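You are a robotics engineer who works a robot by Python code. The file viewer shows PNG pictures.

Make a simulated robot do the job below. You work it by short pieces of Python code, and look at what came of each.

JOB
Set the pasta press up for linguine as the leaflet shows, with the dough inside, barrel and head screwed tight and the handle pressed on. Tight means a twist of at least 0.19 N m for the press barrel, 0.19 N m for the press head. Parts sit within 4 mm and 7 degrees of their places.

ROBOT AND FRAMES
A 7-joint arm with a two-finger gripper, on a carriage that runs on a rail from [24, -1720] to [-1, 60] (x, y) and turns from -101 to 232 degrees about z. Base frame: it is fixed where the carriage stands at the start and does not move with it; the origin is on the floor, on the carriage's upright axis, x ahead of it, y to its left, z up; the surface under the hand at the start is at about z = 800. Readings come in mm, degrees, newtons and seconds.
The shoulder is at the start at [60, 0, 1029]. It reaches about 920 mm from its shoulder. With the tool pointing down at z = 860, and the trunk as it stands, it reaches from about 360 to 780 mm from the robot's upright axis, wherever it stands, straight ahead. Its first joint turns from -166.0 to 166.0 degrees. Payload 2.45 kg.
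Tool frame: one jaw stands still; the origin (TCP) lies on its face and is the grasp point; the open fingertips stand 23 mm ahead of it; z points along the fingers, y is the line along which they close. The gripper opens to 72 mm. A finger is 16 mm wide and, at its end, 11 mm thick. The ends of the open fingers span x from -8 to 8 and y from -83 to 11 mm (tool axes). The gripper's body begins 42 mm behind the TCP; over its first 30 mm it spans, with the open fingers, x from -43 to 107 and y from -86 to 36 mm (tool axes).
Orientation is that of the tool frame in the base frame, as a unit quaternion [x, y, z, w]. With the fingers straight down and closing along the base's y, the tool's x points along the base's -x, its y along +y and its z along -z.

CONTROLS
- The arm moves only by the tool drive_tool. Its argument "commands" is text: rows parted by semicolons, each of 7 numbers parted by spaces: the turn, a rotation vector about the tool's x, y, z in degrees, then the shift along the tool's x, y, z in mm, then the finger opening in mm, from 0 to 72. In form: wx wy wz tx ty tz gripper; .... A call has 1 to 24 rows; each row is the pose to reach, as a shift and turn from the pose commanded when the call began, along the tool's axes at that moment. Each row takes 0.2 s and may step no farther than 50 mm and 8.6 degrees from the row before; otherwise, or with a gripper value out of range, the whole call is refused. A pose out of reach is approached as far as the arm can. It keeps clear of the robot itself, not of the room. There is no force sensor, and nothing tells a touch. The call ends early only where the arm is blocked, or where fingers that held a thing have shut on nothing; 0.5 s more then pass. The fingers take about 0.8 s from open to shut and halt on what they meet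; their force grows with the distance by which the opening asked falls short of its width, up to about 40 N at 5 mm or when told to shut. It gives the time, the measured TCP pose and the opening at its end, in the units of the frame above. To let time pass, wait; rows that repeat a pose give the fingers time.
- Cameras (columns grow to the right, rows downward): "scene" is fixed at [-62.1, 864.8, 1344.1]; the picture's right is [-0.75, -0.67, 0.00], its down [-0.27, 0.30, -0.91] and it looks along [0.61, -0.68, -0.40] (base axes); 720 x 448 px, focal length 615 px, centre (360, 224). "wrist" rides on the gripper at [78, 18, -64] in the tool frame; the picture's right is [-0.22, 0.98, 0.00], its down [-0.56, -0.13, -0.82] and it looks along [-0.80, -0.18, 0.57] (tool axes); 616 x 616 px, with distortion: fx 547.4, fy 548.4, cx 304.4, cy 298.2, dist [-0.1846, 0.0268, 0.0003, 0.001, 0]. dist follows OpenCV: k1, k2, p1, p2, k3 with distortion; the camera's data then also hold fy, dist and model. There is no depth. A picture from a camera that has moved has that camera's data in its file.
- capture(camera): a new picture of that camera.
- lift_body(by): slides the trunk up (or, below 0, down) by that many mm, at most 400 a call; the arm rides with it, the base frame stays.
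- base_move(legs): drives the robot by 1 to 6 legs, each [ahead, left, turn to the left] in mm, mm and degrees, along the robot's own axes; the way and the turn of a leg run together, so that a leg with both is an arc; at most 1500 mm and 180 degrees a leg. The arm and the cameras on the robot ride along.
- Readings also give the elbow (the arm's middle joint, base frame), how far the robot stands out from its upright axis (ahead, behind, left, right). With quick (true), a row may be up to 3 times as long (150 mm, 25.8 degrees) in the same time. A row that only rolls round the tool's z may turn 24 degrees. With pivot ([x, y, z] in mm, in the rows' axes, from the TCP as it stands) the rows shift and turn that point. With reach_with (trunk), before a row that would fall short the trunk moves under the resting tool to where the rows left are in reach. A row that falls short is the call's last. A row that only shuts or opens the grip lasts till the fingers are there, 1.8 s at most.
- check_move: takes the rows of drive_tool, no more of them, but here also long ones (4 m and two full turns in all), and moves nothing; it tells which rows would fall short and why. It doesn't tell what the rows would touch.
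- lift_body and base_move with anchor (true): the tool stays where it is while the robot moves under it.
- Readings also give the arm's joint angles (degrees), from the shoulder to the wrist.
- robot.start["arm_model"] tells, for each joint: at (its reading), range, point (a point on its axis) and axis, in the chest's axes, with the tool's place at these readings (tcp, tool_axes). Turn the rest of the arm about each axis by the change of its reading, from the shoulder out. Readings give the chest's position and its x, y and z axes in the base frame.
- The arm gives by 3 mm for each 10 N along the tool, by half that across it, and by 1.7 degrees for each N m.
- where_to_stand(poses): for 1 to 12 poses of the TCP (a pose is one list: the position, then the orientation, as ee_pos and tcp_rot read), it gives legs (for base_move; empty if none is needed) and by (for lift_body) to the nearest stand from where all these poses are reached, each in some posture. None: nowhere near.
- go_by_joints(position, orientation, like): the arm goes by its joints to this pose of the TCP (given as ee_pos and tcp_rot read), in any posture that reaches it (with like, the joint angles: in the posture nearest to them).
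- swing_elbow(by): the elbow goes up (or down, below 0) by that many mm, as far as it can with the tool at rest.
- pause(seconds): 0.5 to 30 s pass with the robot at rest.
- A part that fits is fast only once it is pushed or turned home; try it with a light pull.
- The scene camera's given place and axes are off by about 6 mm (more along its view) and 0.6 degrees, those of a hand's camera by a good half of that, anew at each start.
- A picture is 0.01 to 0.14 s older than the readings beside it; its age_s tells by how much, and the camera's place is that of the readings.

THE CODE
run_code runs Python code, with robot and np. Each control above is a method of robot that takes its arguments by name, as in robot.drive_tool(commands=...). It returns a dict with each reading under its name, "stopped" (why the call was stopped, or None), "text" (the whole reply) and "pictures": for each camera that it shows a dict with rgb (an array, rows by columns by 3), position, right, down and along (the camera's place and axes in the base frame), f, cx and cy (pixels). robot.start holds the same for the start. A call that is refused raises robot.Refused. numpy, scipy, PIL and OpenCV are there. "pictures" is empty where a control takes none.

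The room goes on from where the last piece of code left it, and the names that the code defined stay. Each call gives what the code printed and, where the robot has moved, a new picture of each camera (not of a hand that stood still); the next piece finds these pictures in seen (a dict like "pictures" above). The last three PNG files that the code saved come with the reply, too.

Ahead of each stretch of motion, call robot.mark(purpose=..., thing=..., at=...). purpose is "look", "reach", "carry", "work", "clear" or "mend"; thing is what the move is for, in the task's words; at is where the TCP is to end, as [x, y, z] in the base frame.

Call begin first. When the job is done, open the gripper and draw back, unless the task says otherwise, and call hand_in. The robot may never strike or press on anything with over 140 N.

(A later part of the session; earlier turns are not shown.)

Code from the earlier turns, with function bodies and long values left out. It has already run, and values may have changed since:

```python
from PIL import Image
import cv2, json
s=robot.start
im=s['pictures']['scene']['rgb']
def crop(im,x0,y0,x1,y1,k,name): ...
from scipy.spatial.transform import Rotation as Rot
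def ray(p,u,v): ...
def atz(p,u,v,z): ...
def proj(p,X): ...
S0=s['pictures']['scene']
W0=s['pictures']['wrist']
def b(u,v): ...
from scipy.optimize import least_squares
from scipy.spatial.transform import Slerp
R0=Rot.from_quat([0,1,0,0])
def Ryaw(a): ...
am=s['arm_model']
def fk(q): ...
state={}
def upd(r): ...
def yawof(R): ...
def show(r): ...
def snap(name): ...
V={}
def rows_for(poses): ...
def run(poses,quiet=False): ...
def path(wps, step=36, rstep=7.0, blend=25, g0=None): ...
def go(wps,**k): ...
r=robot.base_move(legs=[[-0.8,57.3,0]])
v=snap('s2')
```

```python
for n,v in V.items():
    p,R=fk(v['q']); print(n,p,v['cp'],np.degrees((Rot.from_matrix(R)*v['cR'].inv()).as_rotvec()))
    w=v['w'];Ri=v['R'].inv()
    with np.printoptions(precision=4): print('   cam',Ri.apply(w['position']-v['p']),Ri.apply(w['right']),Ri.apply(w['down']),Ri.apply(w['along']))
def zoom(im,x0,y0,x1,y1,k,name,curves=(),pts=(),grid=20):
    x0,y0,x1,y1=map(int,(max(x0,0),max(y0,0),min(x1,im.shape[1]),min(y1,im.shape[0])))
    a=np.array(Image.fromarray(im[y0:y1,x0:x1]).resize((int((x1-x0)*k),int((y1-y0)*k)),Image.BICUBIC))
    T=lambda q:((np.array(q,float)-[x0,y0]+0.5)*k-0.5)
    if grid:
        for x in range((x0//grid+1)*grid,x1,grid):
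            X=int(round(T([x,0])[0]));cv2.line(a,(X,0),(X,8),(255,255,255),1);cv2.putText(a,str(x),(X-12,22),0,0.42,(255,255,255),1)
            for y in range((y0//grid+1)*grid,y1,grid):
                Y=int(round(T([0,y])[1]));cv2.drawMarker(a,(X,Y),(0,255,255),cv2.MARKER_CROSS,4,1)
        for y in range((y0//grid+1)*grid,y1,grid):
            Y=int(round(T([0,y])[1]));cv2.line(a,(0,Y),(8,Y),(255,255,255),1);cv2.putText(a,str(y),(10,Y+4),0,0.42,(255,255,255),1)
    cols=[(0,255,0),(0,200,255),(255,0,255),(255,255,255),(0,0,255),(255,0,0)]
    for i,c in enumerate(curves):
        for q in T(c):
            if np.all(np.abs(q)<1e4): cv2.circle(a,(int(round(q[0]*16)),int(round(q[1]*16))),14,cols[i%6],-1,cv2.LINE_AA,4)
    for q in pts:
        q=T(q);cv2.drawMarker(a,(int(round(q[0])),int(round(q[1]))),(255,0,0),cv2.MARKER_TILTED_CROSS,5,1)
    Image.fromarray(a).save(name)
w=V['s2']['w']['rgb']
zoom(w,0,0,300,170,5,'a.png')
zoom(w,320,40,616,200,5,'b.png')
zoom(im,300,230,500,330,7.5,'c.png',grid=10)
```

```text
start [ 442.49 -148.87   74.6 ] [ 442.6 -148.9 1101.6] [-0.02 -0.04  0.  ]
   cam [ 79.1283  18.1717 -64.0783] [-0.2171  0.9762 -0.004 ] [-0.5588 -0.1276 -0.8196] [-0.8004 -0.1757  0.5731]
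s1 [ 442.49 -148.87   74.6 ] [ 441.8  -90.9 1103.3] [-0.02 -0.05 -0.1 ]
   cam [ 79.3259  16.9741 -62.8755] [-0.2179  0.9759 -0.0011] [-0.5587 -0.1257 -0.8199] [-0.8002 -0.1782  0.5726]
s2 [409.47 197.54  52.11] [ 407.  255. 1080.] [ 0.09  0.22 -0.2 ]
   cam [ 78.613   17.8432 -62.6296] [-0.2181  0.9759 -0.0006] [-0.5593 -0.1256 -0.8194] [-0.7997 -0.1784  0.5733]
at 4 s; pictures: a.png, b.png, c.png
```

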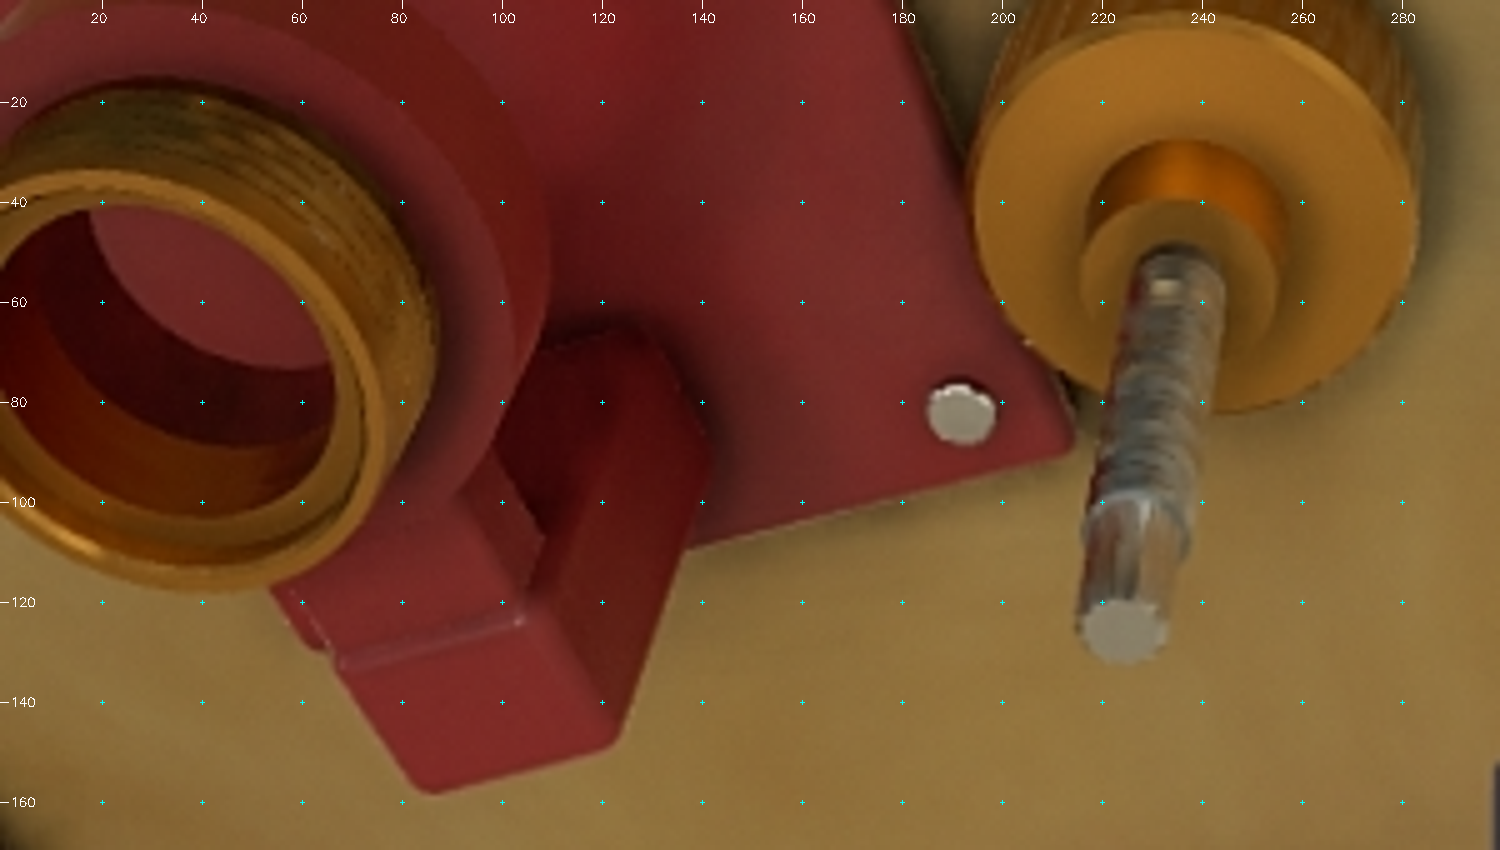

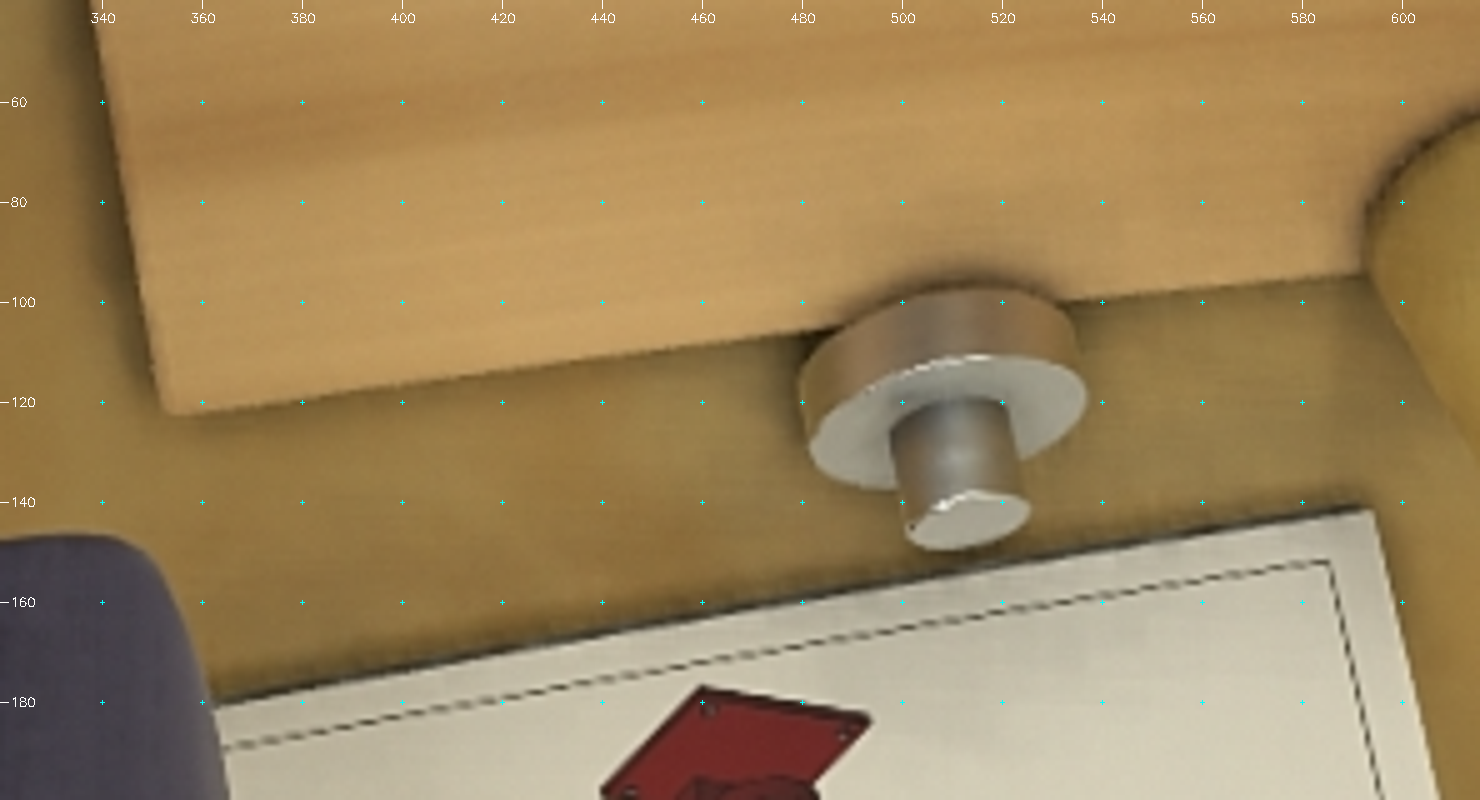

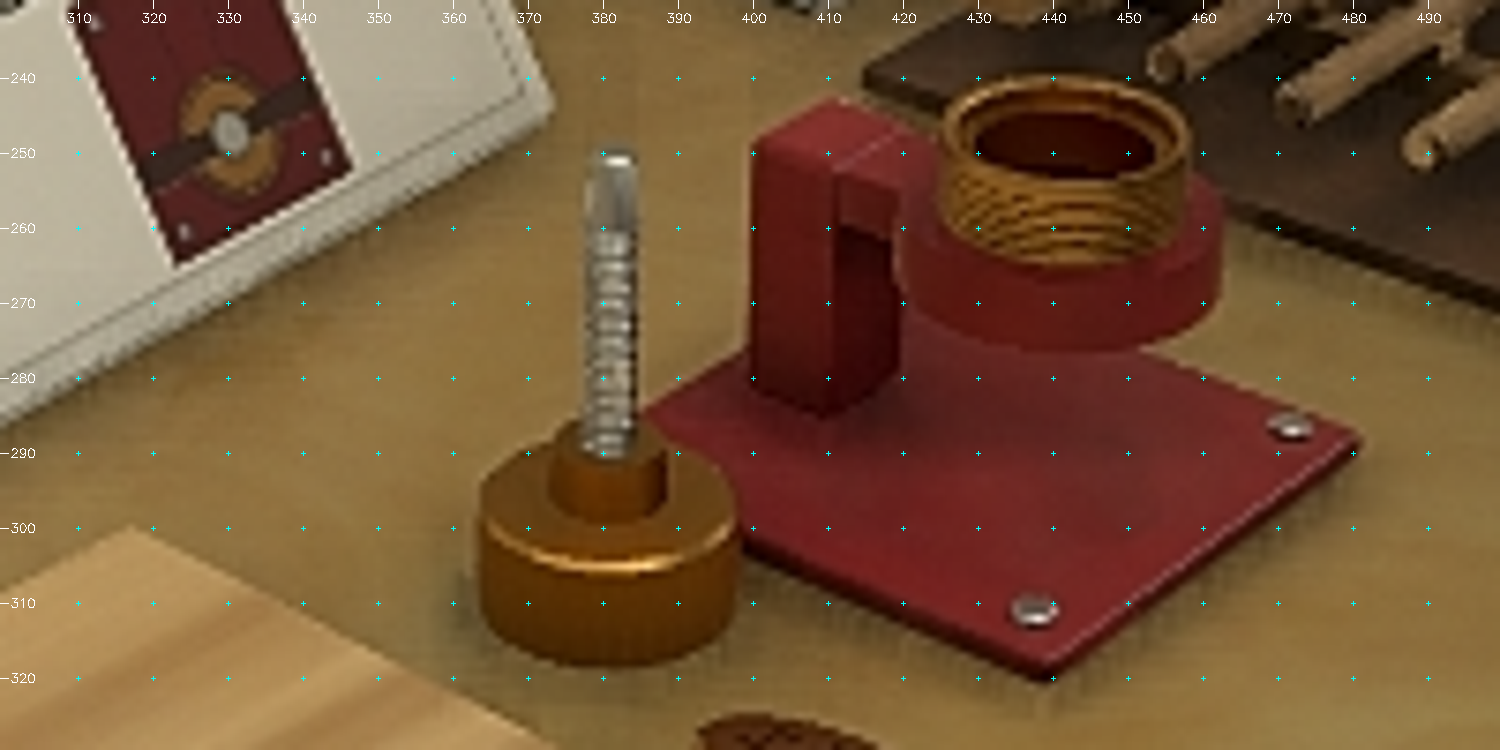

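```python
for n,v in V.items():
    p,R=fk(v['q']);w=v['w']
    with np.printoptions(precision=4): print(n,w['position'],w['position']-p,R.T@w['right'],R.T@w['down'],R.T@w['along'])
def tri(obs):
    A=np.zeros((3,3));B=np.zeros(3);rs=[ray(p,*uv) for p,uv in obs]
    for o,d in rs:
        M=np.eye(3)-np.outer(d,d);A+=M;B+=M@o
    X=np.linalg.solve(A,B)
    return X,[np.round(proj(p,X)[0]-uv,1) for p,uv in obs]
w2=V['s2']['w']
pairs=dict(boardfar=((317,299.7),(352,123)),spindle=((381.6,250.5),(224.3,126)),ring=((441.6,246.6),(30,76)),colA=((399.6,248.7),(123.5,148.5)),colB=((410.5,242.5),(84.5,159)),
  plate=((384.5,284.5),(214.5,89.5)),leafR=((373.5,243),(120,231.5)),fromabove=((330.2,247.3),(232,245.5)),leafL=((201.5,339),(594,142)),piston=((253.6,310.5),(513,143.5)))
for n,(a,c) in pairs.items(): print(n,*tri([(S0,a),(w2,c)]))
zoom(im,355,315,445,385,14,'a.png',grid=10)
zoom(w,100,120,400,320,5,'b.png')
```

```text
start [ 363.6 -130.6 1165.8] [ -78.8878   18.268  1091.1994] [-0.2172  0.9762 -0.0018] [-0.561  -0.1263 -0.8182] [-0.7988 -0.1766  0.575 ]
s1 [ 362.6  -73.8 1166.3] [ -79.8878   75.068  1091.6994] [-0.2163  0.9763  0.0011] [-0.5612 -0.1235 -0.8185] [-0.799  -0.1777  0.5745]
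s2 [ 328.9  272.9 1143.2] [ -80.5749   75.3576 1091.0865] [-0.2167  0.9763  0.0014] [-0.5613 -0.1235 -0.8183] [-0.7987 -0.1781  0.5748]
boardfar [575.54 253.34 816.62] [array([1. , 0.8]), array([1.4, 2.5])]
spindle [487.04 196.01 916.21] [array([0.5, 0.3]), array([1.1, 1.5])]
ring [434.98 108.12 908.44] [array([0., 0.]), array([0., 0.])]
colA [509.86 119.82 883.97] [array([0.7, 0.3]), array([1.5, 1.5])]
colB [507.54  93.81 887.4 ] [array([0.3, 0.1]), array([0.7, 0.6])]
plate [504.88 172.3  841.16] [array([-2.2, -1. ]), array([-3.9, -5. ])]
leafR [636.99  37.26 823.76] [array([1. , 0.7]), array([1.5, 2.1])]
fromabove [657.25 137.13 843.65] [array([0.9, 1. ]), array([1.2, 2.7])]
leafL [633.61 441.33 808.51] [array([0.9, 1. ]), array([0.8, 2.4])]
piston [599.81 365.66 837.31] [array([1. , 1.1]), array([1.2, 3.1])]
Traceback (most recent call last):
  File "code7", line 16, in <module>
    zoom(w,100,120,400,320,5,'b.png')
    ~~~~^^^^^^^^^^^^^^^^^^^^^^^^^^^^^
  File "code6", line 7, in zoom
    x0,y0,x1,y1=map(int,(max(x0,0),max(y0,0),min(x1,im.shape[1]),min(y1,im.shape[0])))
                                                    ^^^^^^^^
AttributeError: 'dict' object has no attribute 'shape'
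at 4 s; pictures: a.png
```

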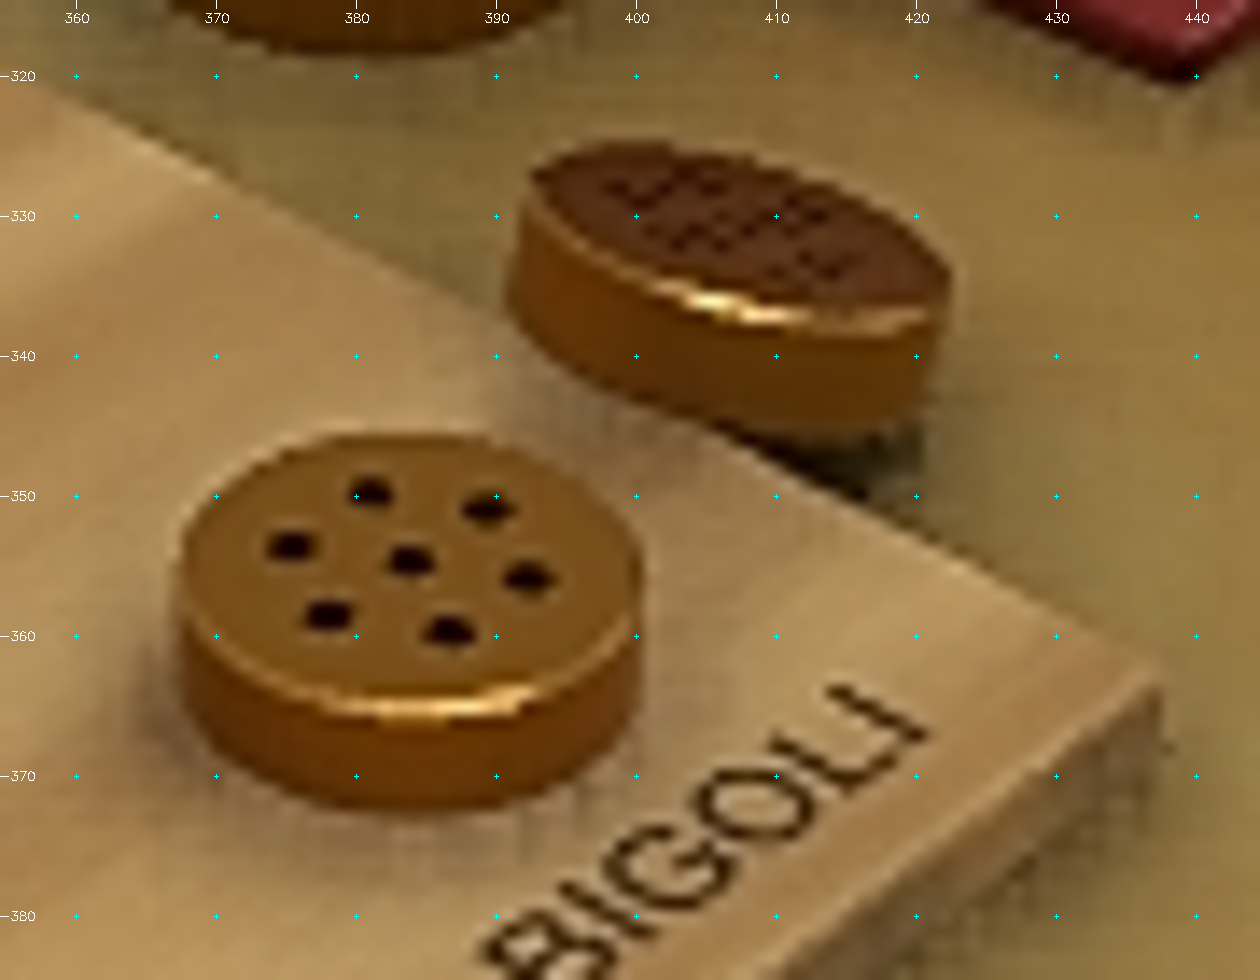

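```python
from scipy.ndimage import map_coordinates, gaussian_filter
def basis(n):
    n=np.array(n,float);n/=np.linalg.norm(n);a=np.array([1.,0,0])-n*n[0];a/=np.linalg.norm(a);return a,np.cross(n,a),n
def circ(c,n,r,N=90,a0=0,a1=360):
    a,bb,n=basis(n);t=np.radians(np.linspace(a0,a1,N))
    return np.array(c,float)+r*(np.outer(np.cos(t),a)+np.outer(np.sin(t),bb))
def cdist(p,c,n,r,pts):
    q=proj(p,circ(c,n,r,361));pts=np.atleast_2d(pts)
    A=q[:-1];D=q[1:]-A;L=np.linalg.norm(D,axis=1)
    i=np.argmin(((pts[:,None]-(A+D/2)[None])**2).sum(-1),1)
    e=pts-A[i];return (e[:,0]*D[i,1]-e[:,1]*D[i,0])/L[i]
def nrm(a,bb): v=np.array([np.tan(np.radians(a)),np.tan(np.radians(bb)),1]);return v/np.linalg.norm(v)
def Z(x0,y0,k,pts): return (np.array(pts,float)+0.5)/k-0.5+[x0,y0]
dtop=Z(355,315,14,[(528,182),(570,152),(650,143),(750,157),(850,196),(920,238),(953,285),(925,322),(850,330),(750,316),(650,285),(570,236)])
dbot=Z(355,315,14,[(505,295),(530,345),(600,392),(800,434),(880,426),(925,398)])
btop=Z(355,315,14,[(177,570),(210,503),(300,448),(420,432),(540,450),(620,503),(644,565),(610,645),(520,697),(410,710),(290,692),(205,640)])
bbot=Z(355,315,14,[(185,715),(230,768),(320,805),(420,815),(520,798),(600,755),(636,700)])
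def f(x):
    r,h=x[:2];n=nrm(x[6],x[7]);c=np.array([x[4],x[5],821]);cb=np.array([x[2],x[3],826])
    return np.r_[cdist(S0,cb,[0,0,1],r,btop),cdist(S0,cb-[0,0,h],[0,0,1],r,bbot),cdist(S0,c,n,r,dtop),cdist(S0,c-h*n,n,r,dbot)]
o=least_squares(f,[22,14,390,306,405,232,0,-16]);print(o.x,np.std(o.fun))
for n,(a,c) in pairs.items():
    z=dict(boardfar=812,plate=806,leafR=801,leafL=801).get(n)
    if z: print(n,atz(S0,*a,z),atz(w2,*c,z))
```

```text
[ 23.47  12.59 389.62 307.21 405.7  231.89  -1.4  -17.03] 0.2366008583797355
boardfar [584.13 247.32 812.  ] [576.55 252.45 812.  ]
plate [539.31 124.24 806.  ] [529.98 161.9  806.  ]
leafR [671.04   0.08 801.  ] [655.85  20.45 801.  ]
leafL [646.66 434.66 801.  ] [637.73 443.94 801.  ]
at 4 s; pictures: none, as the robot has not moved
```

```python
Rd=Rot.from_euler('x',17,degrees=True)*R0
go([([398,237,912],Rd,58)],step=38)
v=snap('d1')
zoom(v['w']['rgb'],0,0,400,250,4,'a.png')
```

```text
t 5.4 pos [396.9, 237.9, 912.5] yaw 0.00 grip 58.3 stopped None q [6.2, 29.7, 33.0, 133.7, -3.9, 16.5, 17.8]
   err vs cmd [-1.1  0.9  0.5] [-0.09  0.    0.  ] chest [-1.4, 57.0, 1028.3]
at 5 s; pictures: scene, wrist, a.png
```

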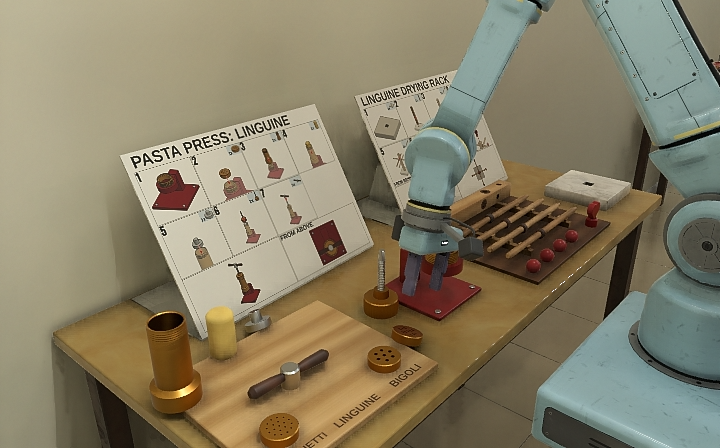

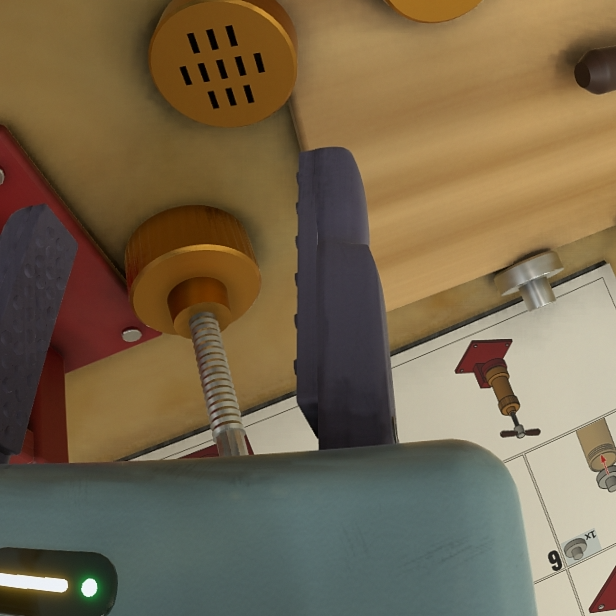

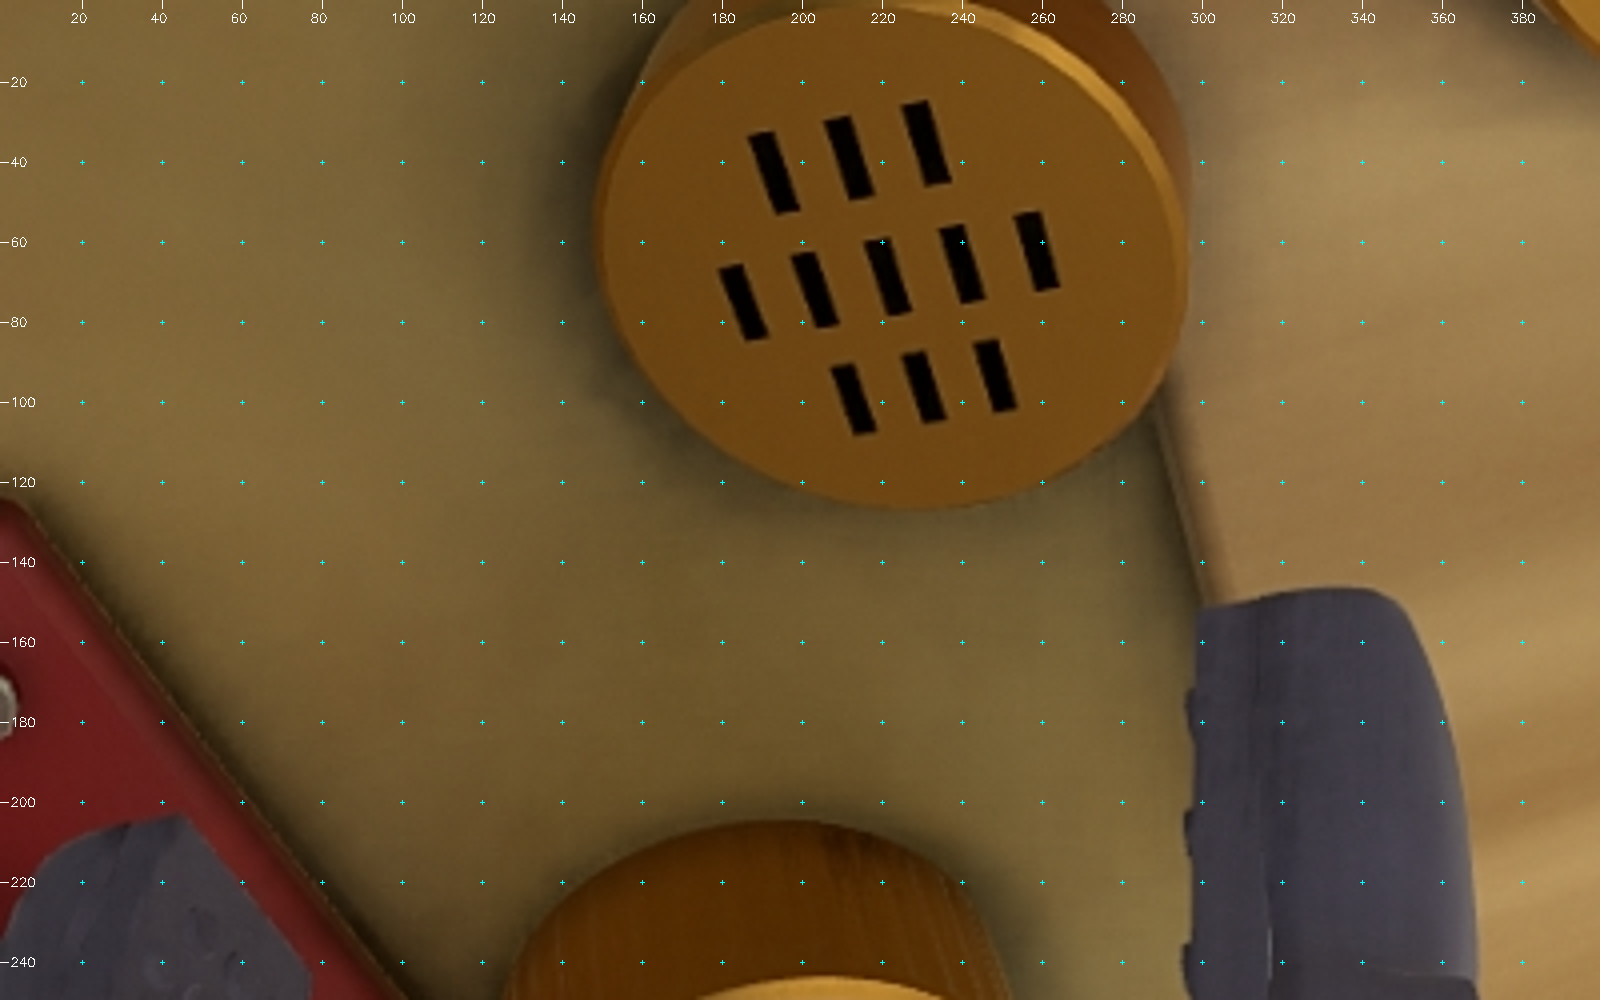

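```python
ax=np.array([[-0.2172,0.9761,0],[-0.5602,-0.1247,-0.8189],[-0.7994,-0.1779,0.5738]]);U,_,Vt=np.linalg.svd(ax);AX0=U@Vt;C0=np.array([78.5,17.7,-63.6])
def camT(h):
    A=AX0@Rot.from_rotvec(np.radians(h[3:6])).as_matrix().T
    d={k:W0[k] for k in('f','fy','cx','cy','dist')};d.update(position=C0+h[:3],right=A[0],down=A[1],along=A[2]);return d
def camW(h,p,R):
    d=camT(h);d.update(position=p+R.apply(d['position']),right=R.apply(d['right']),down=R.apply(d['down']),along=R.apply(d['along']));return d
def camS(h):
    R=Rot.from_rotvec(np.radians(h[3:6]));d={k:S0[k] for k in('f','cx','cy')}
    d.update(position=S0['position']+h[:3],right=R.apply(S0['right']),down=R.apply(S0['down']),along=R.apply(S0['along']));return d
ct=camT(np.zeros(6))
def seg(a,c,N=30): return np.linspace(a,c,N)
def fing(g): return np.r_[seg([8,0,-40],[8,0,23]),seg([8,0,23],[-8,0,23]),seg([8,0,23],[8,11,23]),seg([8,-g,-40],[8,-g,23]),seg([8,-g,23],[-8,-g,23]),seg([-8,-g,-40],[-8,-g,23])]
zoom(V['d1']['w']['rgb'],0,120,420,480,3.5,'a.png',curves=[proj(ct,fing(58.3))])
zoom(V['d1']['w']['rgb'],380,220,616,616,3.5,'b.png')
zoom(V['s2']['w']['rgb'],380,130,616,460,4,'c.png')
```

```text
at 5 s; pictures: a.png, b.png, c.png
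```

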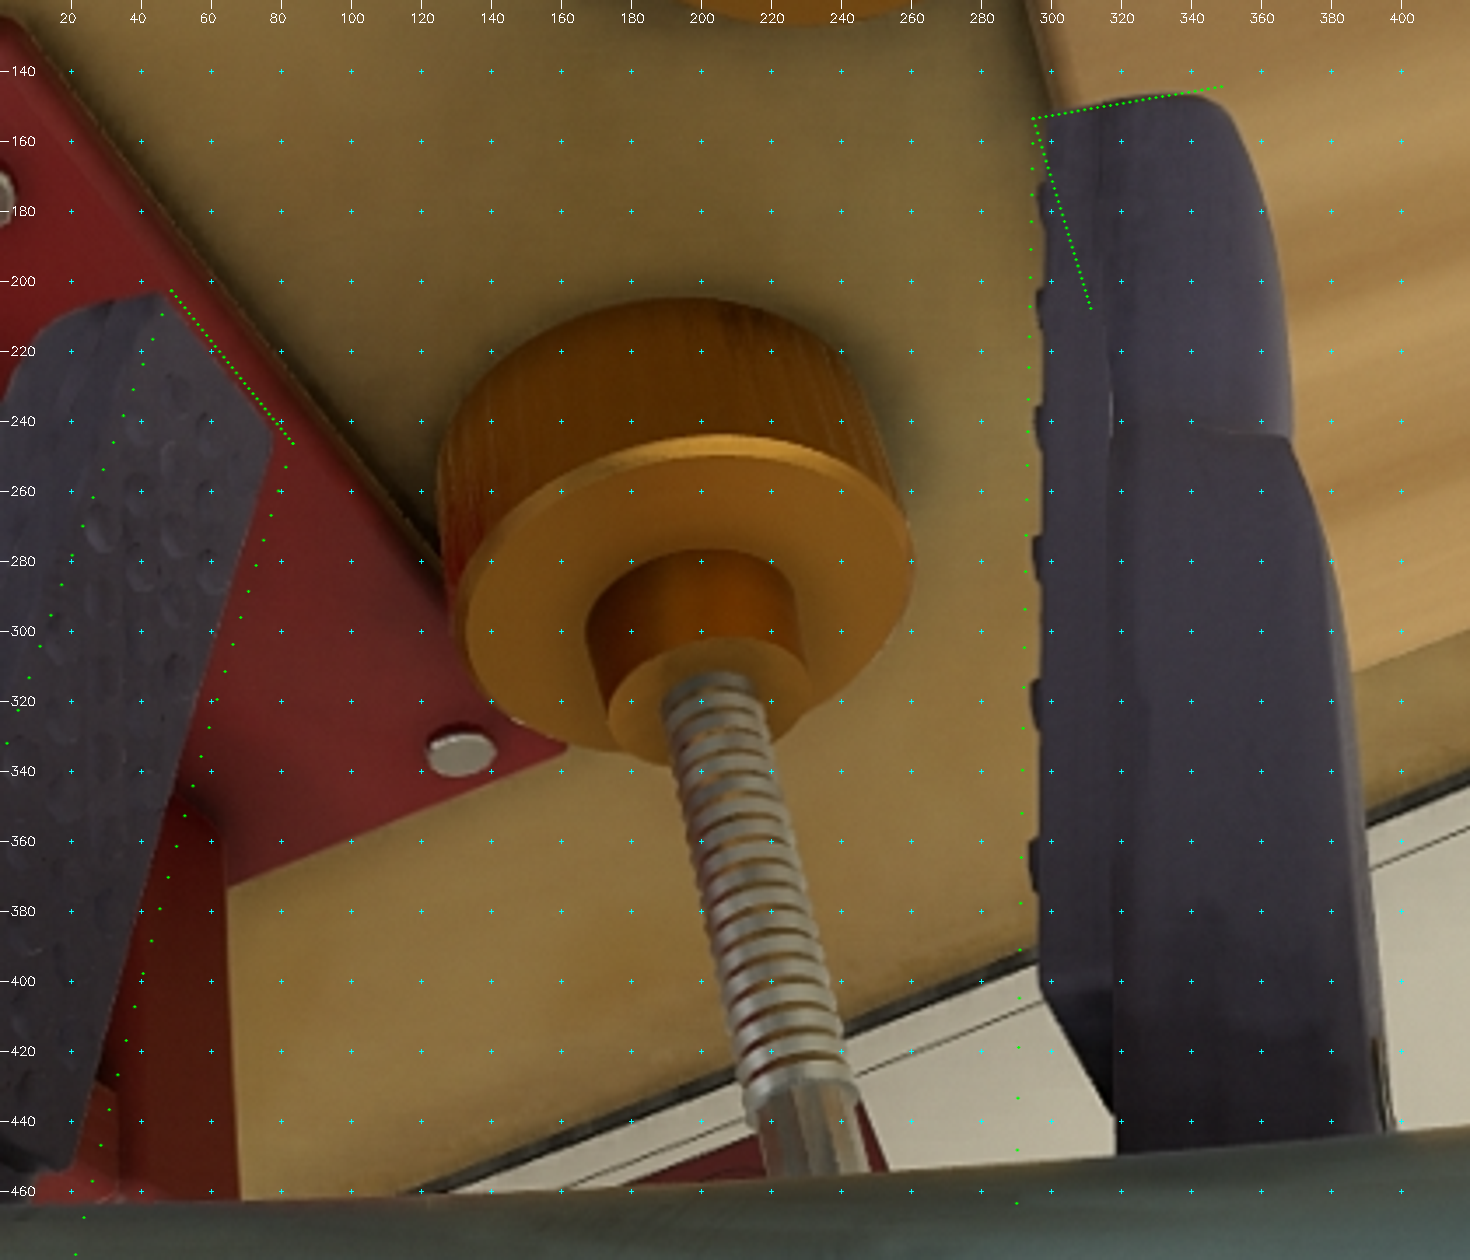

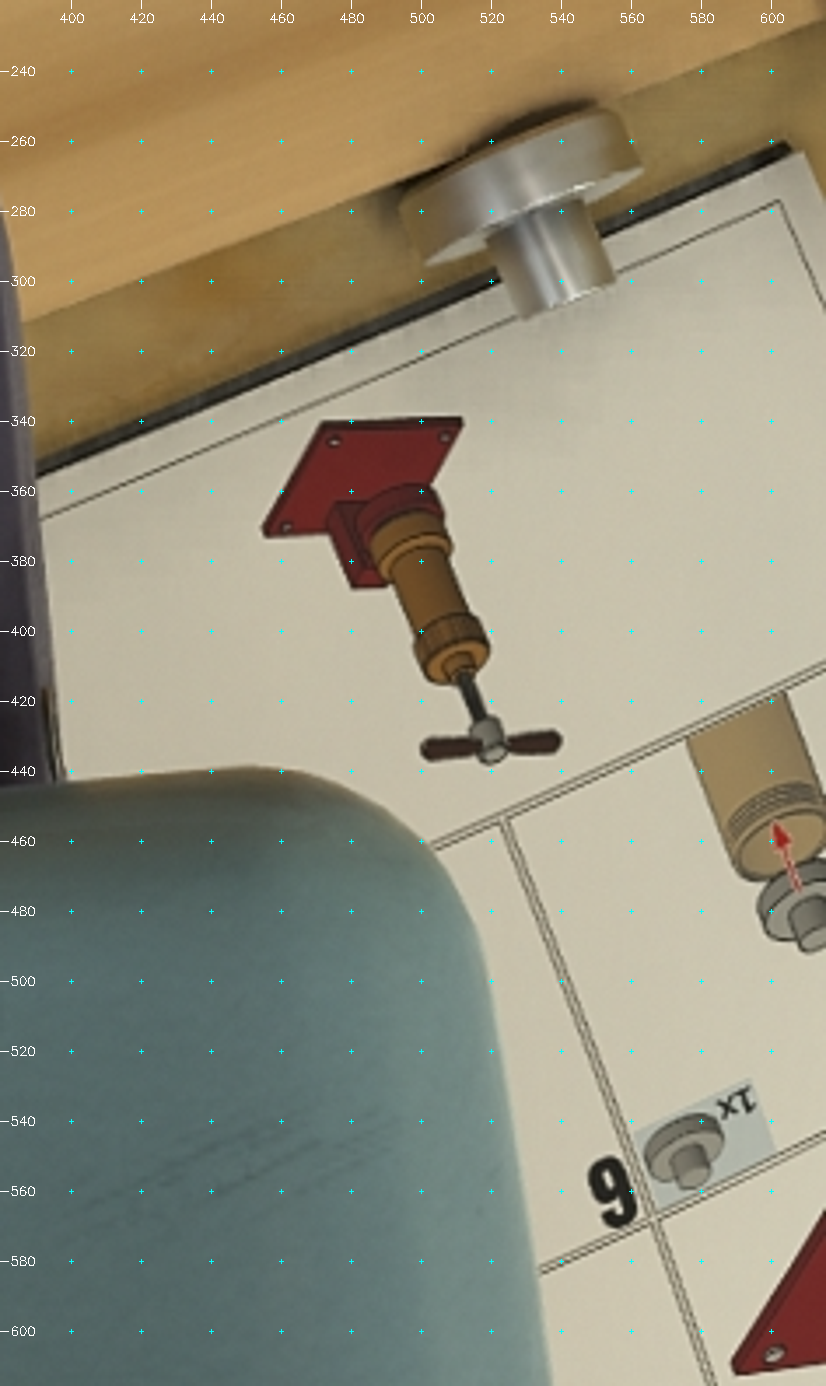

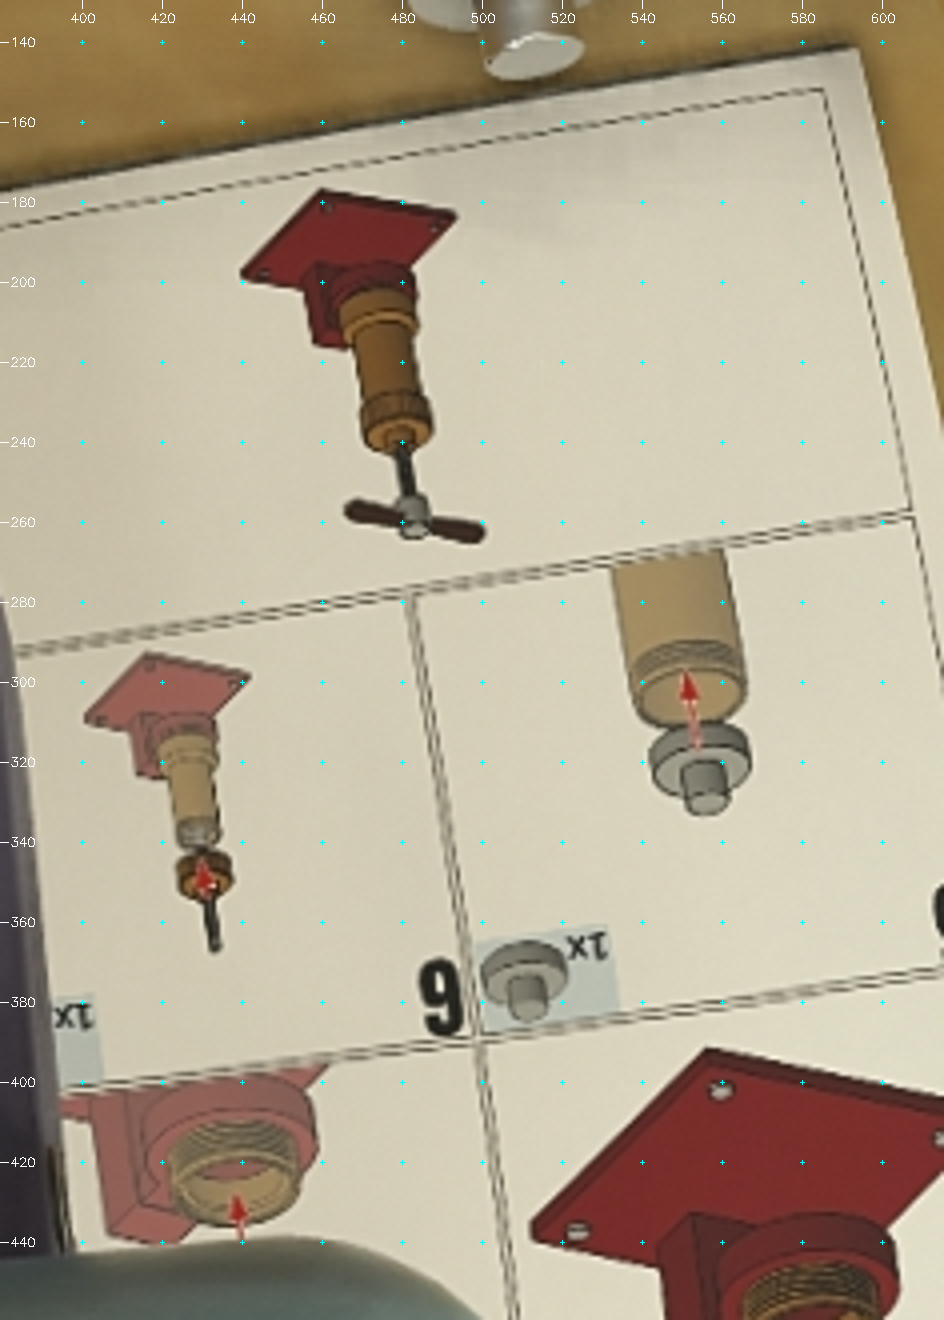

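```python
PAR={};PRI={};RES={}
def par(n,v,sig=None):
    PAR[n]=np.atleast_1d(np.array(v,float))
    if sig is not None: PRI[n]=(PAR[n].copy(),np.broadcast_to(np.array(sig,float),PAR[n].shape))
    else: PRI.pop(n,None)
class Rec(dict):
    def __getitem__(s,k): s.used.add(k); return dict.__getitem__(s,k)
def solve(free=None,iters=12,verbose=True):
    P=Rec(PAR);deps={}
    for k,f in RES.items():
        P.used=set();f(P);deps[k]=set(P.used)
    names=[n for n in PAR if (free is None or n in free) and (any(n in d for d in deps.values()))]
    off={};N=0
    for n in names: off[n]=N;N+=len(PAR[n])
    keys=[k for k in RES if deps[k]&set(names)]
    for it in range(iters):
        H=np.eye(N)*1e-6;g=np.zeros(N)
        for k in keys:
            r=np.ravel(RES[k](PAR));idx=[];J=[]
            for n in deps[k]:
                if n not in off: continue
                for j in range(len(PAR[n])):
                    PAR[n][j]+=1e-3;J.append((np.ravel(RES[k](PAR))-r)/1e-3);PAR[n][j]-=1e-3;idx.append(off[n]+j)
            J=np.array(J).T;wt=1/np.maximum(1,np.abs(r)/1.5)
            H[np.ix_(idx,idx)]+=J.T@(J*wt[:,None]);g[idx]+=J.T@(r*wt)
        for n in names:
            if n in PRI:
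                m,sg=PRI[n];i=np.arange(len(m))+off[n];H[i,i]+=1/sg**2;g[i]+=(PAR[n]-m)/sg**2
        d=-np.linalg.solve(H,g)
        for n in names: PAR[n]+=d[off[n]:off[n]+len(PAR[n])]
        if np.abs(d).max()<0.01: break
    sd=np.sqrt(np.diag(np.linalg.inv(H)))
    for n in names: SD[n]=sd[off[n]:off[n]+len(PAR[n])]
    if verbose: print('it',it,{k:round(float(np.sqrt(np.mean(np.ravel(RES[k](PAR))**2))),1) for k in keys if np.sqrt(np.mean(np.ravel(RES[k](PAR))**2))>1.0})
SD={}
def rep(*ns):
    for n in ns: print(n,PAR[n],'+-',SD.get(n))
par('he',np.zeros(6),[2,2,2,.3,.3,.3]);par('sc',np.zeros(6),[6,6,6,.6,.6,.6])
def addview(n,sp=0.5,sr=0.15,meas=False):
    v=V[n];a=1.0 if meas else 0.3
    v['p0']=v['cp']+a*(v['p']-v['cp']);v['R0']=Rot.from_rotvec(a*(v['R']*v['cR'].inv()).as_rotvec())*v['cR']
    par('v_'+n,np.zeros(6),[sp]*3+[sr]*3)
def tool(P,n):
    d=P['v_'+n];return V[n]['p0']+d[:3],Rot.from_rotvec(np.radians(d[3:]))*V[n]['R0']
def cam(P,n):
    if n=='S': return camS(P['sc'])
    if n=='T': return camT(P['he'])
    return camW(P['he'],*tool(P,n))
def addpt(name,obs,sig=0.6):
    if 'p_'+name not in PAR: par('p_'+name,tri([(cam(PAR,v),uv) for v,uv in obs.items()])[0])
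    for v,uv in obs.items(): RES['p_%s@%s'%(name,v)]=(lambda P,v=v,uv=np.array(uv,float):(proj(cam(P,v),P['p_'+name])[0]-uv)/sig)
def addc(key,view,fn,pts,sig=0.6):
    pts=np.array(pts,float);sg=sig*max(1,np.sqrt(len(pts)/14))
    RES[key+'@'+view]=lambda P:cdist(cam(P,view),*fn(P),pts)/sg
for n in('start','s1','s2','d1'): addview(n)
V['start']['p0']=np.array([442.6,-148.6,1102.8]);V['s1']['p0']=np.array([441.8,-91.3,1102.8])
zd=lambda *p:Z(380,220,3.5,p);z2=lambda *p:Z(380,130,4,p);za=lambda *p:Z(110,95,5,p)
addpt('lc',dict(d1=zd(779,201),s2=z2(821,89),S=za(474,1190)))
addpt('l1',dict(d1=zd(322,422),s2=z2(322,188),S=za(730,1040)))
addpt('l2',dict(d1=zd(462,421),s2=z2(457,214),S=za(656,1043)),0.8)
addpt('l3',dict(d1=zd(263,533),s2=z2(240,274),S=za(751,974)),0.8)
addpt('l4',dict(d1=zd(504,818),s2=z2(411,592),S=za(616,805)))
addpt('l5',dict(d1=zd(653,1221),s2=z2(477,1042),S=za(512,565)))
addpt('l6',dict(d1=zd(775,1354),s2=z2(721,1091),S=za(371,553)))
addpt('fromabove',dict(s2=(232,245.5),S=(330.2,247.3)))
addpt('leafR',dict(s2=(120,231.5),S=(373.5,243),s1=(499.5,118.5),start=(568,108.5)),1.0)
addpt('boardfar',dict(s2=(352,123),S=(317,299.7)),1)
addpt('screwB',dict(s2=(191.8,82.3),d1=(131.6,335.5)),0.5)
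addpt('plate',dict(s2=(214.5,89.5),d1=(162.5,333.5)),1)
addpt('spindle',dict(s2=(224.3,126),S=(381.6,250.5)))
addpt('colA',dict(S=(399.6,248.7),s2=(123.5,148.5)),1);addpt('colB',dict(S=(410.5,242.5),s2=(84.5,159)),1)
addpt('piston',dict(s2=(513,143.5),S=(253.6,310.5),d1=zd(572,303)),0.8)
par('pad',[0.6],0.3)
RES['fing']=lambda P:(proj(cam(P,'T'),[[8,P['pad'][0],23],[8,-58.3-P['pad'][0],23],[-8,-58.3-P['pad'][0],23]])-[[298.5,151.5],[45.5,203.5],[78,244]])/2.0
zq=lambda pts:Z(0,0,4,pts)
par('die',[400,238,822]);par('dien',[0,-17],5);par('dier',[23.3,12.6,1.0],[2,2,0.3])
def dien(P): return nrm(*P['dien'])
addc('dietop','d1',lambda P:(P['die'],dien(P),P['dier'][0]-P['dier'][2]),zq([(603,220),(622,135),(690,58),(780,17),(880,9),(980,29),(1060,70),(1125,132),(1165,200),(1177,280),(1090,459),(1000,499),(910,509),(810,494),(720,452),(650,385),(611,300)]))
addc('dietop','S',lambda P:(P['die']-0.5*dien(P),dien(P),P['dier'][0]-0.3),dtop)
addc('diebot','S',lambda P:(P['die']-P['dier'][1]*dien(P),dien(P),P['dier'][0]),dbot)
RES['diec']=lambda P:(proj(cam(P,'d1'),P['die'])[0]-zq((888,277)))/0.5
solve();rep(*PAR)
zoom(V['d1']['s']['rgb'],390,240,470,310,12,'a.png',grid=10,curves=[proj(cam(PAR,'S'),tool(PAR,'d1')[0]+tool(PAR,'d1')[1].apply(fing(58.3)))])
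zoom(V['s2']['s']['rgb'],375,130,455,200,12,'b.png',grid=10,curves=[proj(cam(PAR,'S'),tool(PAR,'s2')[0]+tool(PAR,'s2')[1].apply(fing(64.5)))])
```

```text
it 11 {'p_l5@s2': 1.2, 'p_l5@S': 1.5, 'p_l6@d1': 53.3, 'p_l6@s2': 24.2}
he [-0.42  0.06  0.52  0.05 -0.16  0.06] +- [0.83 0.73 0.98 0.2  0.22 0.21]
sc [ 0.75  0.76  2.8   0.5   0.03 -0.08] +- [3.71 4.78 4.58 0.24 0.29 0.24]
v_start [ 0.06  0.04  0.07  0.04 -0.05 -0.  ] +- [0.49 0.49 0.49 0.13 0.13 0.14]
v_s1 [ 0.02 -0.02  0.01 -0.01 -0.01 -0.01] +- [0.49 0.48 0.49 0.13 0.13 0.14]
v_s2 [ 0.2  -0.06 -0.1   0.11 -0.04 -0.2 ] +- [0.46 0.47 0.47 0.12 0.11 0.12]
v_d1 [-0.28  0.04  0.01 -0.15  0.01  0.19] +- [0.46 0.47 0.48 0.13 0.13 0.12]
p_lc [644.41 434.07 809.54] +- [2.63 1.57 2.15]
p_l1 [649.17 329.86 813.81] +- [2.6  1.36 2.11]
p_l2 [653.37 355.69 822.65] +- [2.72 1.42 2.15]
p_l3 [657.63 311.22 826.85] +- [2.76 1.38 2.14]
p_l4 [690.72 335.24 887.02] +- [2.71 1.34 1.88]
p_l5 [734.02 336.53 963.86] +- [2.95 1.35 1.77]
p_l6 [759.37 370.44 969.59] +- [3.26 1.57 1.87]
p_fromabove [669.01 131.13 833.77] +- [3.62 2.28 3.19]
p_leafR [654.91  22.04 806.06] +- [1.95 1.82 2.11]
p_boardfar [582.99 251.76 808.82] +- [2.89 1.45 3.23]
p_screwB [520.39 149.68 811.16] +- [2.19 1.46 2.22]
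p_plate [532.39 161.48 807.31] +- [2.72 1.56 2.7 ]
p_spindle [493.92 192.48 908.36] +- [2.03 1.22 2.68]
p_colA [519.38 111.6  872.3 ] +- [3.25 2.89 4.32]
p_colB [518.47  83.53 874.56] +- [3.55 3.61 4.72]
p_piston [605.69 366.38 832.38] +- [2.35 1.32 1.97]
pad [0.72] +- [0.26]
die [405.51 236.28 818.33] +- [1.41 0.69 2.4 ]
dien [ -0.61 -18.27] +- [0.6  0.58]
dier [23.75 13.11  1.  ] +- [0.32 0.59 0.25]
at 5 s; pictures: a.png, b.png
```

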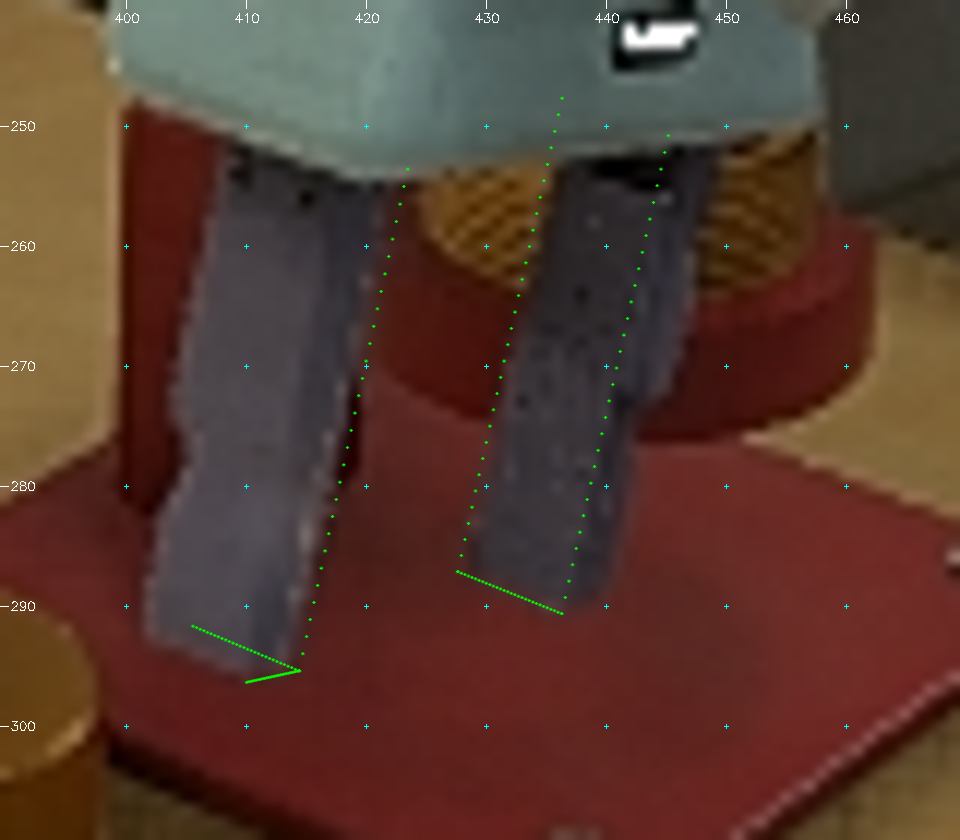

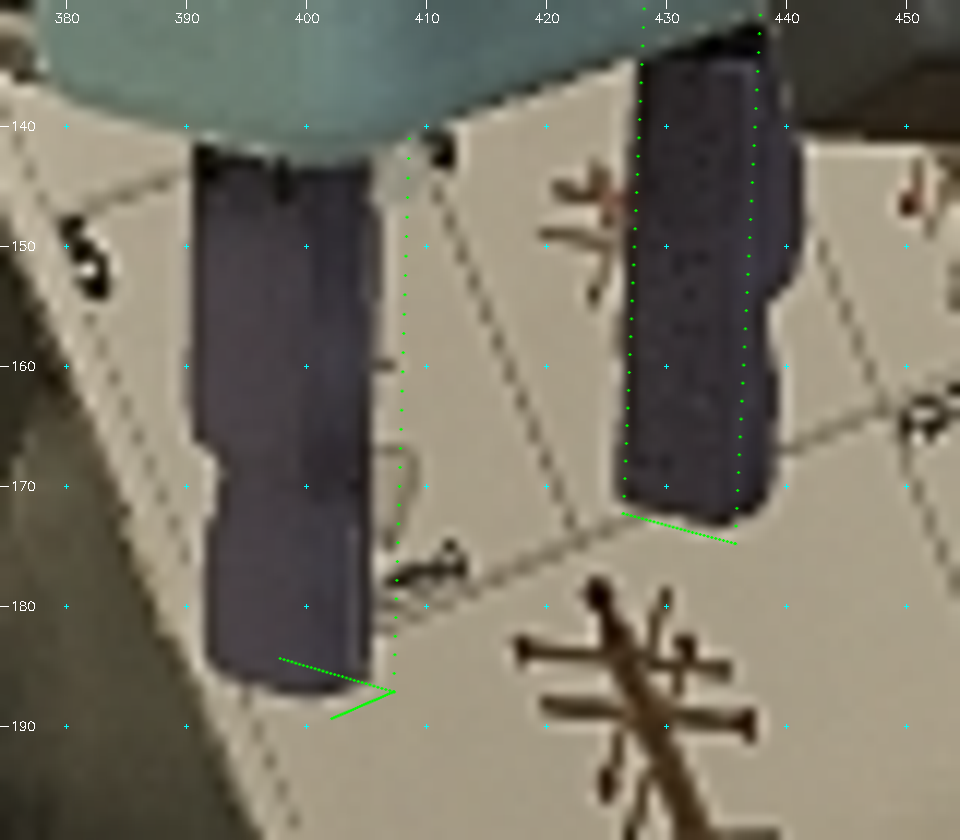

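```python
addpt('l6',dict(d1=zd(775,1354),s2=z2(577,1232),S=za(420,457)))
def addfing(n,g,uv):
    def f(P):
        p,R=tool(P,n);e=P['pad'][0]
        return (proj(cam(P,'S'),p+R.apply([[8,e,23],[8,-g-e,23],[-8,-g-e,23]]))-np.array(uv))/0.7
    RES['fingS'+n]=f
addfing('d1',58.3,[(413.5,294.7),(436.6,290.3),(428.4,286.8)])
addfing('s2',64.5,[(405.3,185.9),(435.3,173.8),(425.8,171.4)])
par('table',[800],2.0)
RES['dieontable']=lambda P:[((P['die']-P['dier'][1]*dien(P))[2]-(P['dier'][0]-P['dier'][2])*np.hypot(*dien(P)[:2])-P['table'][0])/0.3]
UP=np.array([0,0,1.])
par('head',[494,192]);par('headg',[27,28,12,12,107],[5,5,5,5,10])  # R, H, boss r, boss h, spindle top
def hc(P,z): return np.r_[P['head'],P['table'][0]+z]
zh=lambda pts:Z(0,120,3.5,pts);zs=lambda pts:Z(0,0,5,pts);zS=lambda pts:Z(300,230,7.5,pts)
addc('headtop','d1',lambda P:(hc(P,P['headg'][1]),UP,P['headg'][0]-1.5),zh([(465,625),(487,565),(550,503),(640,464),(720,454),(800,465),(870,502),(905,560)]))
addc('headside','d1',lambda P:(hc(P,P['headg'][1]-1.5),UP,P['headg'][0]),zh([(455,610),(482,548),(560,478),(650,442),(730,434),(810,448),(880,493),(913,570)]))
addc('headfar','d1',lambda P:(hc(P,P['headg'][1]),UP,P['headg'][0]-1.5),zh([(860,667),(820,700),(590,747),(545,737)]),1)
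addc('headbot','d1',lambda P:(hc(P,0),UP,P['headg'][0]),zh([(450,425),(510,360),(600,313),(690,297),(770,306),(840,342)]),1.0)
addc('bossb','d1',lambda P:(hc(P,P['headg'][1]),UP,P['headg'][2]),zh([(586,625),(610,586),(660,556),(715,548),(765,558),(790,580)]))
addc('bosst','d1',lambda P:(hc(P,P['headg'][1]+P['headg'][3]),UP,P['headg'][2]),zh([(608,715),(630,675),(680,645),(730,637),(780,647),(807,680)]))
addc('headtop','s2',lambda P:(hc(P,P['headg'][1]),UP,P['headg'][0]-1.3),zs([(978,205),(1005,112),(1080,47),(1180,25),(1280,46),(1365,112),(1409,220),(1380,325),(1310,390),(1240,411),(1080,385),(1010,315)]))
addc('bossb','s2',lambda P:(hc(P,P['headg'][1]),UP,P['headg'][2]),zs([(1092,205),(1125,160),(1185,140),(1245,160),(1284,210)]))
addc('bosst','s2',lambda P:(hc(P,P['headg'][1]+P['headg'][3]),UP,P['headg'][2]),zs([(1079,285),(1105,225),(1175,197),(1245,222),(1279,290),(1255,350)]))
addc('headbot','S',lambda P:(hc(P,0),UP,P['headg'][0]),zS([(482,618),(520,650),(600,667),(680,655),(730,620)]))
addc('headtop','S',lambda P:(hc(P,P['headg'][1]-0.7),UP,P['headg'][0]-0.6),zS([(480,503),(505,540),(555,562),(610,568),(670,559),(718,533),(735,500),(705,461),(510,460)]))
RES['spindleax']=lambda P:(P['p_spindle']-hc(P,P['headg'][4]))/0.2
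solve();rep('he','sc','table','die','dien','dier','head','headg','p_boardfar','p_plate','p_piston','v_d1')
```

```text
it 4 {'p_l5@S': 1.6, 'headside@d1': 1.1, 'headbot@d1': 1.5, 'bossb@d1': 1.6}
he [-0.22  0.2   0.46  0.05 -0.2   0.11] +- [0.66 0.61 0.74 0.16 0.17 0.19]
sc [-2.45 -0.81 -0.77  0.49 -0.25  0.01] +- [3.07 3.72 3.03 0.19 0.18 0.21]
table [798.72] +- [1.02]
die [405.19 236.46 818.12] +- [0.8  0.63 0.97]
dien [ -0.75 -18.26] +- [0.58 0.55]
dier [23.79 12.95  0.99] +- [0.27 0.53 0.24]
head [494.77 192.21] +- [1.01 0.78]
headg [ 28.7   25.65  12.31  14.36 109.06] +- [0.14 0.32 0.1  0.21 0.74]
p_boardfar [583.25 251.48 808.89] +- [2.4  1.25 2.68]
p_plate [533.83 160.56 805.7 ] +- [2.11 1.26 2.11]
p_piston [605.49 366.01 832.84] +- [1.79 1.12 1.4 ]
v_d1 [-0.7   0.02  0.15 -0.05  0.02  0.09] +- [0.42 0.44 0.45 0.12 0.12 0.11]
at 5 s; pictures: none, as the robot has not moved
```

```python
zoom(V['s2']['w']['rgb'],0,0,130,130,10,'a.png',grid=10)
zoom(im,415,232,467,282,22,'b.png',grid=10)
```

```text
at 5 s; pictures: a.png, b.png
```

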